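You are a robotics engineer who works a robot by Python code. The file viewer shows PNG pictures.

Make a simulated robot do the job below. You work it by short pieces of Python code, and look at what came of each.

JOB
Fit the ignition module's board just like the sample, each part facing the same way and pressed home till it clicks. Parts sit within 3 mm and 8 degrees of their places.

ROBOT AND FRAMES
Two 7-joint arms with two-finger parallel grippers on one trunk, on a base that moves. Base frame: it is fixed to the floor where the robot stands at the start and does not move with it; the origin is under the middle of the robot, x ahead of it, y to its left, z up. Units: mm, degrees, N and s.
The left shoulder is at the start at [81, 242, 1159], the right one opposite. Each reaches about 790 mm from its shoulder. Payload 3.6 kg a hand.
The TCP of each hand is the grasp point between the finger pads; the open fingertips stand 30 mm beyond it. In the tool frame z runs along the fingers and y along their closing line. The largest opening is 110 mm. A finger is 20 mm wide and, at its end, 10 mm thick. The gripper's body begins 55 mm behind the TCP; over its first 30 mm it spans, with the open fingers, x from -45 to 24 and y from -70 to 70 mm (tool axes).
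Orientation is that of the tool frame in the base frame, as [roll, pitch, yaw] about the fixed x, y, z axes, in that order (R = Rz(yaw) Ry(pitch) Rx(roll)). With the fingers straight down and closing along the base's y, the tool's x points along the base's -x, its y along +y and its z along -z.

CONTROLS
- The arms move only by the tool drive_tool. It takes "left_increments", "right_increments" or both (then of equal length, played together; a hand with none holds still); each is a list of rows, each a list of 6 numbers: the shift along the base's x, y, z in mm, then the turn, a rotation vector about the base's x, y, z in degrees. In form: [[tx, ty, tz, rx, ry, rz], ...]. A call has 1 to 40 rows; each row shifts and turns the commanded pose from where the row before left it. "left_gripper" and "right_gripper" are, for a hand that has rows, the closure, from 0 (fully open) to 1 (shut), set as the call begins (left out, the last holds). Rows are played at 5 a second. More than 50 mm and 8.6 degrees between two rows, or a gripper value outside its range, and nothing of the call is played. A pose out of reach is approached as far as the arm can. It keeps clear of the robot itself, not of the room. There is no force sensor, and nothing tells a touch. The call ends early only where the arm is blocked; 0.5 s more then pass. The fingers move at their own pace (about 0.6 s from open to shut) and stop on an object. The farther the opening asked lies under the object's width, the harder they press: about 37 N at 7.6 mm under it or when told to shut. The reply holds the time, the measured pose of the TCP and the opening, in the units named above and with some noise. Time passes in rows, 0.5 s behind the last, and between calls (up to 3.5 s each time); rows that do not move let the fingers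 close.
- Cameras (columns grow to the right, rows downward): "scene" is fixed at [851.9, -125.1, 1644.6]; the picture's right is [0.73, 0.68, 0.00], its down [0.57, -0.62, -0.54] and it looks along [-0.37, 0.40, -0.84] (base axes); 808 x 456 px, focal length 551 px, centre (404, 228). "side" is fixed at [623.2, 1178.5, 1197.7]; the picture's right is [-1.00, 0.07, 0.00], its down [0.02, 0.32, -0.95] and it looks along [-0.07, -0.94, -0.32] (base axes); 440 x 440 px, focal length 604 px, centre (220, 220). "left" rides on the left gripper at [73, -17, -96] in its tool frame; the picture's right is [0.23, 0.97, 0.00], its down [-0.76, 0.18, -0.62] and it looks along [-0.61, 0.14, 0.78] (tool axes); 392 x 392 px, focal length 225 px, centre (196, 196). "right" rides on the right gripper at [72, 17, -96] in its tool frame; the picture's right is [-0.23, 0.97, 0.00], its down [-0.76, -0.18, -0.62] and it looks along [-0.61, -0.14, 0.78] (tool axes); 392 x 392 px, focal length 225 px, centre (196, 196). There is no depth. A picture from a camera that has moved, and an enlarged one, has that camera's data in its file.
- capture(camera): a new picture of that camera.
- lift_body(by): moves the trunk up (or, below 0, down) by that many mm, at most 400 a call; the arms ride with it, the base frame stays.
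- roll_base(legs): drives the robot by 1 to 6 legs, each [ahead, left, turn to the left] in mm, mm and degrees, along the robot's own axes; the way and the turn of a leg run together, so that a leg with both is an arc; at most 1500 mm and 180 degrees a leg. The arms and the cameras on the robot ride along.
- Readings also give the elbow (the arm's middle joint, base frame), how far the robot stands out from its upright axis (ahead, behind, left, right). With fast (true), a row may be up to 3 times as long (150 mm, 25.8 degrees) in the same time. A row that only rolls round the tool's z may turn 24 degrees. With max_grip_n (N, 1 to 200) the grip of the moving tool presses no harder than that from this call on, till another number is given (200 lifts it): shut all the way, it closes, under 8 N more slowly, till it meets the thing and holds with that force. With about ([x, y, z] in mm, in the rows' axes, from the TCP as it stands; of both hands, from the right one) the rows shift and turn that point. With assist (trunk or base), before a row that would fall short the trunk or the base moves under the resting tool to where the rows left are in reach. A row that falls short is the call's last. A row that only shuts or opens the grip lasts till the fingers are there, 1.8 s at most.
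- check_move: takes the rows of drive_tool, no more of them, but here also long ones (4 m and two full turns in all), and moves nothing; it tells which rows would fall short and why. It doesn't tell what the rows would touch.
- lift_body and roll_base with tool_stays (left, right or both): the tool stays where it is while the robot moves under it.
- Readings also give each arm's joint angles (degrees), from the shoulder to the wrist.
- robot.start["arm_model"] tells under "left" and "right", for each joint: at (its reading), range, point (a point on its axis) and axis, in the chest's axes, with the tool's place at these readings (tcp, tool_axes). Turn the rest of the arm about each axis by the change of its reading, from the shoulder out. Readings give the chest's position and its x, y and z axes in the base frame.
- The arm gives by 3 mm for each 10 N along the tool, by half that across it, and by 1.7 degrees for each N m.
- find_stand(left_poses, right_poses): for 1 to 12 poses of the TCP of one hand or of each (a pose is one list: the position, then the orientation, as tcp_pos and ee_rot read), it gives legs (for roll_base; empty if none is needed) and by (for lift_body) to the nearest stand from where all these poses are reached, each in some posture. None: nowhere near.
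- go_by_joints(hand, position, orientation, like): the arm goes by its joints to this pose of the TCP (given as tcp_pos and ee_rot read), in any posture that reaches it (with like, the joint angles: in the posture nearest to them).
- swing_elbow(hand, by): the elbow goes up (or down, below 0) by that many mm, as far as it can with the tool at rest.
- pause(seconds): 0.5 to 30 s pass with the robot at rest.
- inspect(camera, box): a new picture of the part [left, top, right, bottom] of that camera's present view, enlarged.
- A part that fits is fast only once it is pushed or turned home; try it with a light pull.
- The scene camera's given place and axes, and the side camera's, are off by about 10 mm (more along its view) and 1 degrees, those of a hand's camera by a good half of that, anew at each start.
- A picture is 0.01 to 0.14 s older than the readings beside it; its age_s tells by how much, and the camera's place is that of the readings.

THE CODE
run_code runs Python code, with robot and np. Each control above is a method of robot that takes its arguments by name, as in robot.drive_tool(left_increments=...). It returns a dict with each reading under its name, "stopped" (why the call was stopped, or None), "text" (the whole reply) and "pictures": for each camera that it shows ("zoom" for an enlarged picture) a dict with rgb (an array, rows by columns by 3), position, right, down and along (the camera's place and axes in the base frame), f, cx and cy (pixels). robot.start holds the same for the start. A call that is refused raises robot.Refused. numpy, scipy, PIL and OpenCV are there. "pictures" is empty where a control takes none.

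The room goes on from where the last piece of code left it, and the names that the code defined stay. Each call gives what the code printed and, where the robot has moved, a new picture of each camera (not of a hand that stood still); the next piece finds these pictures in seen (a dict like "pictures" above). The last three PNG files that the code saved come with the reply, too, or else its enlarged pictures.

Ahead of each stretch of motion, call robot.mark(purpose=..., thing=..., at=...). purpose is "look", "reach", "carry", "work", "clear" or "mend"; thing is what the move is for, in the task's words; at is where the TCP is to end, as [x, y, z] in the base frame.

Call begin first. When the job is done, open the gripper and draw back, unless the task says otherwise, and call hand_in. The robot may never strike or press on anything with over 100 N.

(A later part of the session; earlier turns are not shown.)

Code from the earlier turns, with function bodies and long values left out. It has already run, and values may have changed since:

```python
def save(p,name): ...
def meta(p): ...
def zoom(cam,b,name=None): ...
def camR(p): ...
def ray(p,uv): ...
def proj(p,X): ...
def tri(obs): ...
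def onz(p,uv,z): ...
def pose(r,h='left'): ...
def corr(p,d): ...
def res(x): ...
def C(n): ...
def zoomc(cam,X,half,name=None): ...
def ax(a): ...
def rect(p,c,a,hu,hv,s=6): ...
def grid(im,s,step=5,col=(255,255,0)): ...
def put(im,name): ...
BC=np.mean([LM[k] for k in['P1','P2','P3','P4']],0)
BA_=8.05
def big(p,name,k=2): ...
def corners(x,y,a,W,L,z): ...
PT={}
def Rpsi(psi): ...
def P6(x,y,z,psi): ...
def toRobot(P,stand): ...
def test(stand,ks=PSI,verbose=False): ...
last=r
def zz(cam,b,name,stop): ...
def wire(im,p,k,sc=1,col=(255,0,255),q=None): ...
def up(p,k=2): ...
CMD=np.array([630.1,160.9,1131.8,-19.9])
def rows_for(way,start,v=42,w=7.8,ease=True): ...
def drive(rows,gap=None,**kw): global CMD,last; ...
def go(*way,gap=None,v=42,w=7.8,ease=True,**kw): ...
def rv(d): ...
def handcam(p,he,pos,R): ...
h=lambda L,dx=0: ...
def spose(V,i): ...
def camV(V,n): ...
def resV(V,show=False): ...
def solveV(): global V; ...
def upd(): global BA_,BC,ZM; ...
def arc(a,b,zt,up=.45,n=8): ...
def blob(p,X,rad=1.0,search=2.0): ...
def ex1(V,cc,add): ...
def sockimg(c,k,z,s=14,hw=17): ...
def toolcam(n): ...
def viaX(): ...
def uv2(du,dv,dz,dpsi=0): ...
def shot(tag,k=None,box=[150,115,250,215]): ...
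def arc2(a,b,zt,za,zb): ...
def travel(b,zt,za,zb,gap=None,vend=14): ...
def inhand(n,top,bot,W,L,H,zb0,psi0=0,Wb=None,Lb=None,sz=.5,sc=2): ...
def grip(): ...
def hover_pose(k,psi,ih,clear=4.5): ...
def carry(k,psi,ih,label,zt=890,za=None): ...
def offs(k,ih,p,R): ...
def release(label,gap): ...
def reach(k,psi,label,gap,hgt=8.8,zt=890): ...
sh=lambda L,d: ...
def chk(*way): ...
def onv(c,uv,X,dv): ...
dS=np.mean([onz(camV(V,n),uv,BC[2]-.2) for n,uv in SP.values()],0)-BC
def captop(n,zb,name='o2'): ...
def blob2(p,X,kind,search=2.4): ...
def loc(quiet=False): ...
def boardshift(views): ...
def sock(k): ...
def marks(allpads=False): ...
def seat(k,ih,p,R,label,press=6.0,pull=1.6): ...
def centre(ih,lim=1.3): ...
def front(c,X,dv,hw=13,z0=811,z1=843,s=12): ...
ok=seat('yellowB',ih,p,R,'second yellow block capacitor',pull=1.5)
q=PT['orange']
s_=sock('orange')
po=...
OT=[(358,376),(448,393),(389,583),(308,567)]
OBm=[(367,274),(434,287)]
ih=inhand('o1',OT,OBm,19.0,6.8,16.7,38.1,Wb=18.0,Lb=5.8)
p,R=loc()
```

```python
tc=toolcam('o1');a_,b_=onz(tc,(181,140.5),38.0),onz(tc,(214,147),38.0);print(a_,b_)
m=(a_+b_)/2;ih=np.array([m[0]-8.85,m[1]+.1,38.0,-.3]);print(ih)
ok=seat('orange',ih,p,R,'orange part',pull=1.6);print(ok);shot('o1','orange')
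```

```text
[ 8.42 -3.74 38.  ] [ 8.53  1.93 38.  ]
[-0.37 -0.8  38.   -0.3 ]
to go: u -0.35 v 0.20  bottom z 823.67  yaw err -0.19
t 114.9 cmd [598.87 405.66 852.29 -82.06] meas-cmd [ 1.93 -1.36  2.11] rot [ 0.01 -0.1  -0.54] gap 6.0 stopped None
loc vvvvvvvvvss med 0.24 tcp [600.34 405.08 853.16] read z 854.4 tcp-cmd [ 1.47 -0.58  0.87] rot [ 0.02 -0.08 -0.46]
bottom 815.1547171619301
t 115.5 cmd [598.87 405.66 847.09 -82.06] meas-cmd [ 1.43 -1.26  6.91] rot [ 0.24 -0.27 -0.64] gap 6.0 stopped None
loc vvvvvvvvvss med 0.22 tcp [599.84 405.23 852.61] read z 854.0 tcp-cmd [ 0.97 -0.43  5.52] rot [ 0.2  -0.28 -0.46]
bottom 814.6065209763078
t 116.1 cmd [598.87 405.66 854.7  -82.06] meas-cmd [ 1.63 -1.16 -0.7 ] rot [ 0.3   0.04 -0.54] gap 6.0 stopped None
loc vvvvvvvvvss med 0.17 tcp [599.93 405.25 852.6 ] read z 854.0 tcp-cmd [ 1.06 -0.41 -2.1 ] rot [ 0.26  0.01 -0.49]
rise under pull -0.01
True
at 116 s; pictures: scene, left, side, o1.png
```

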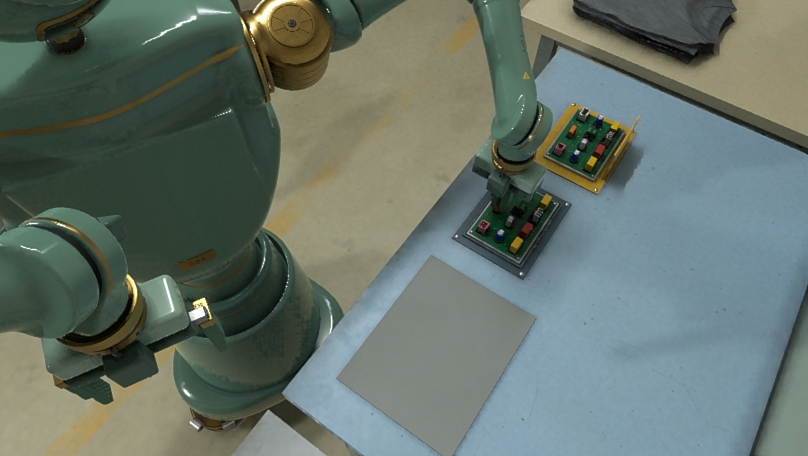

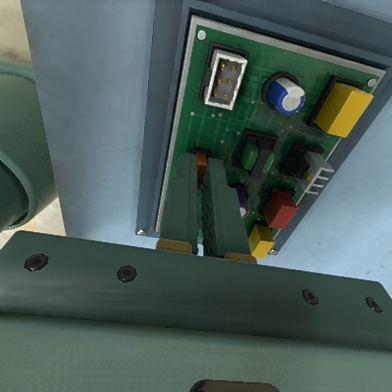

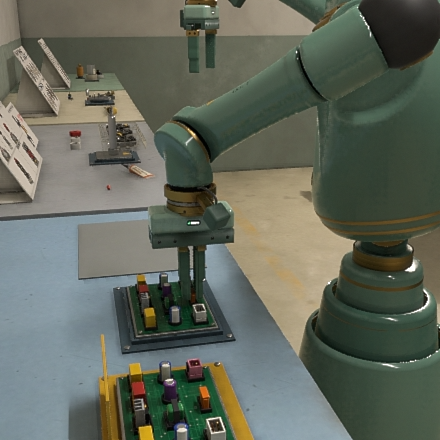

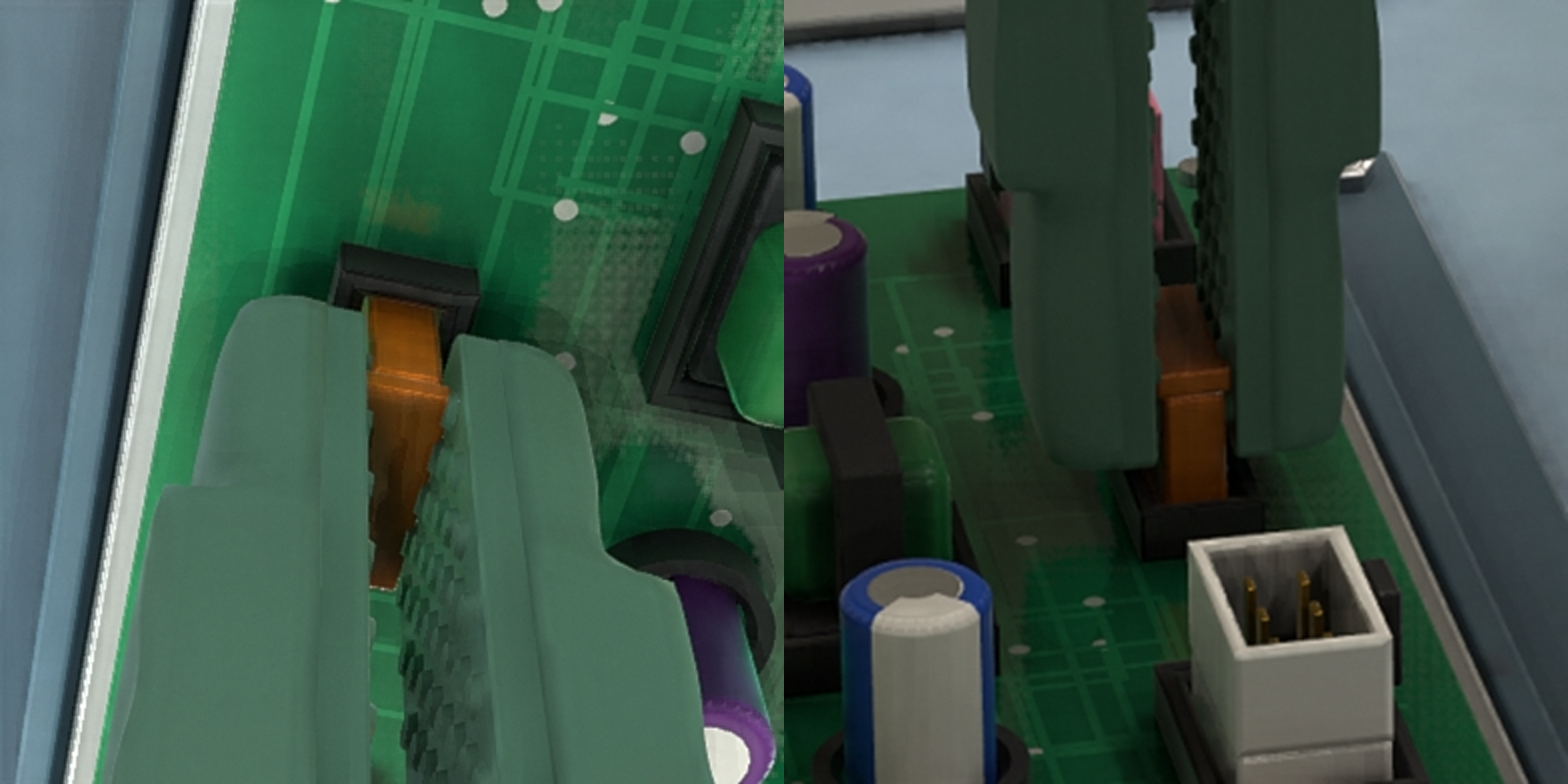

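```python
end=np.array([560,395,1000,CMD[3]])
if chk(CMD+[0,0,35,0],end):
    robot.mark(purpose='clear',thing='orange part and the finished board',at=[560.,395.,1000.])
    drive([[0.]*6]+rows_for([CMD+[0,0,36,0]],CMD,18,7.8,False),gap=17)
    go(end,gap=110)
c1=zoomc('scene',BC+[0,0,10],48,'fb');c2=zoomc('scene',BC+dS+[0,0,10],42,'fs')
put(np.hstack([grid(rect(c1,BC*[1,1,0]+[0,0,833.8],BA_,52,80,6),6,10),grid(rect(c2,(BC+dS)*[1,1,0]+[0,0,833.8],BA_,52,80,6),6,10)]),'o1')
put(np.hstack([up(c1)[:,250:1350],up(c2)[:,250:1350]]),'o2')
rows=[]
for off in(0*dS,dS*[1,1,0]):
    ims=[]
    for k,dv in[('yellowB',10.8),('red',10.8),('sink',8.9),('trafo',9.85),('orange',9.5),('pink',7.9)]:
        c=zoomc('side',sock(k)+off+[0,0,12],16);ims.append(front(c,sock(k)+off,dv,hw=12,z1=845,s=11))
    rows.append(np.hstack(ims))
put(np.vstack(rows),'o3')
```

```text
every row is in reach
t 117.5 cmd [598.87 405.66 890.7  -82.06] meas-cmd [ 1.23 -2.36 -0.6 ] rot [0.28 0.14 0.06] gap 17.0 stopped None
t 118.7 cmd [ 560.    395.   1000.    -82.06] meas-cmd [ 2.7 -3.3 -0.7] rot [0.1  0.01 0.06] gap 109.6 stopped None
at 119 s; pictures: scene, left, side, o1.png, o3.png
```

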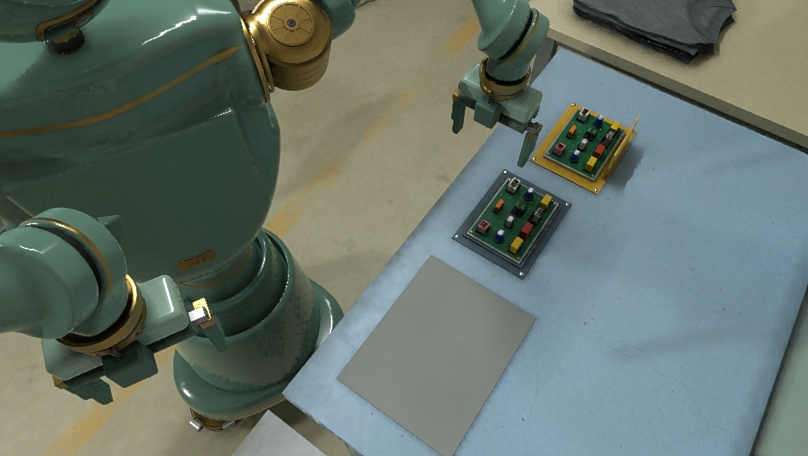

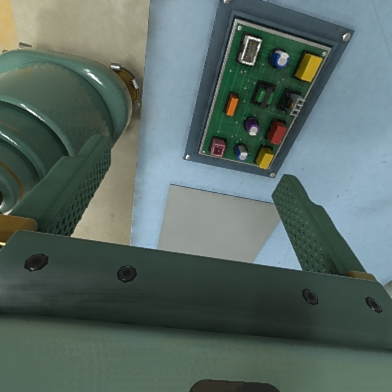

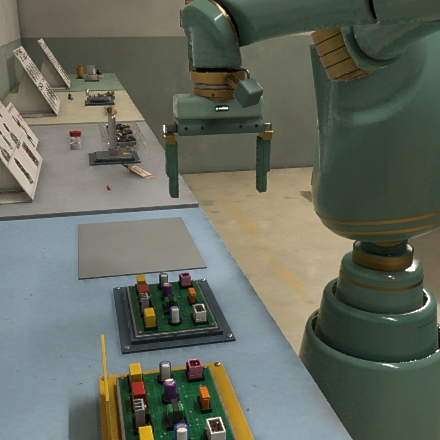

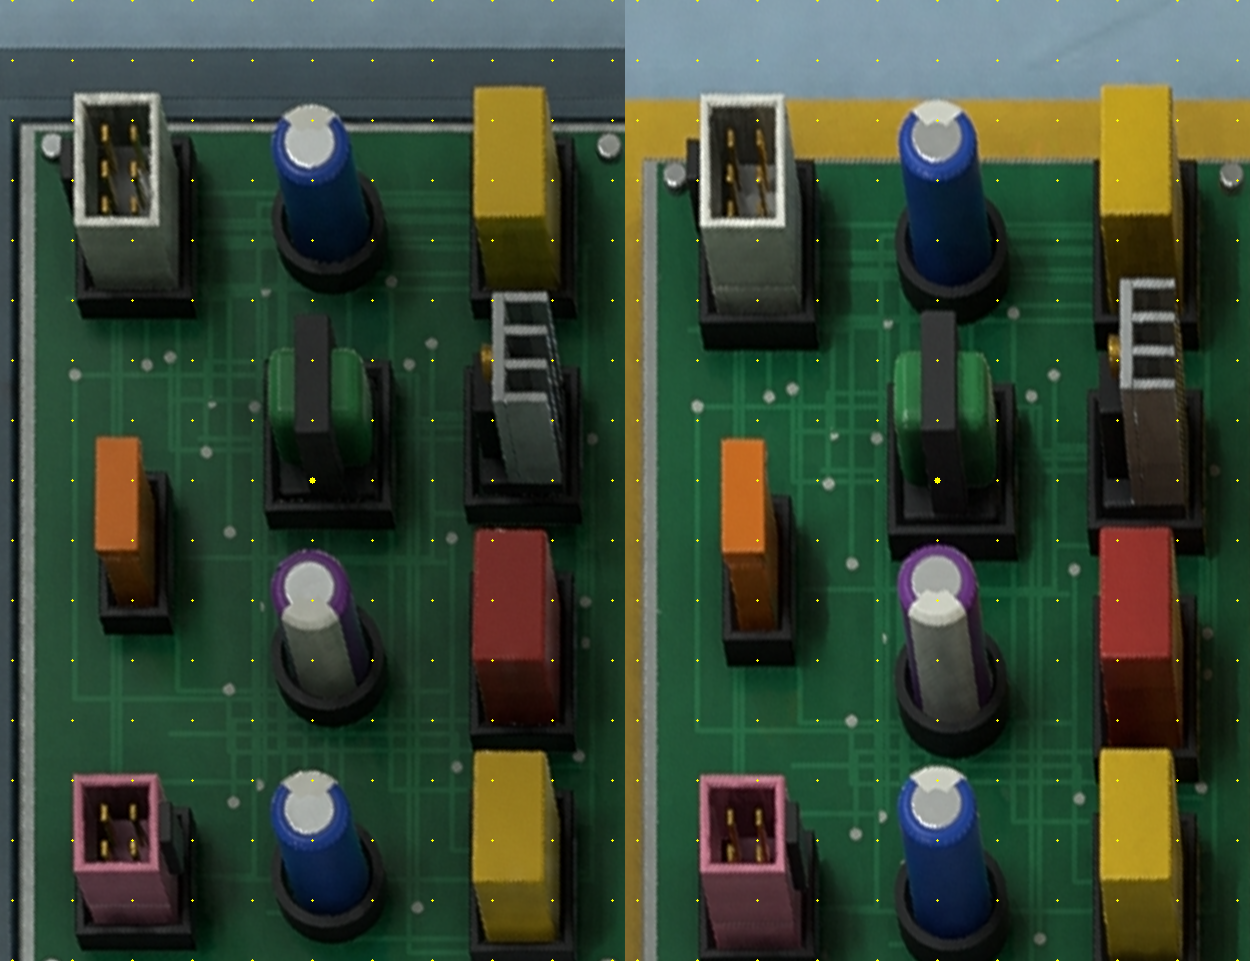

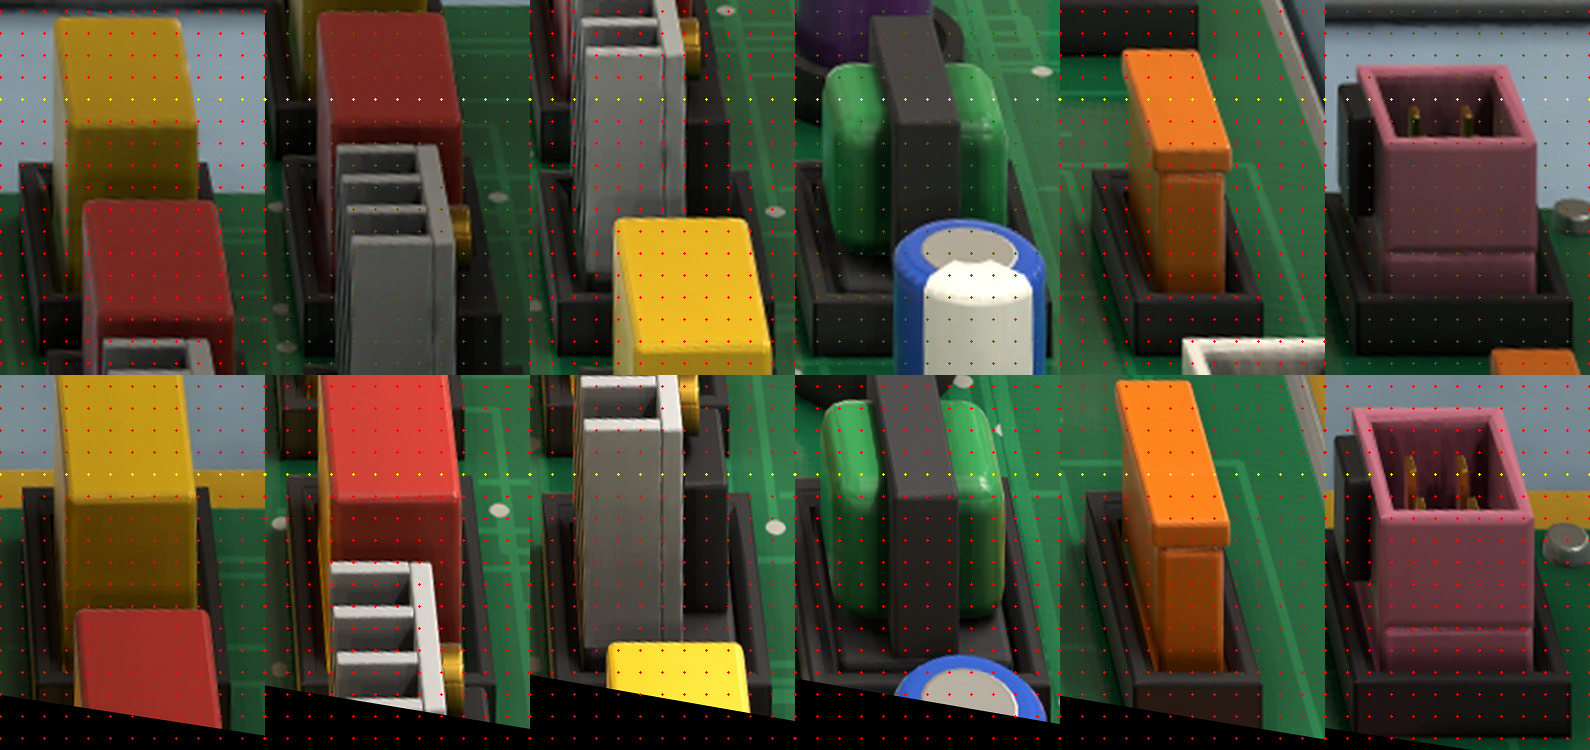

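Request:
hand_in()

```text
Handed in.
```

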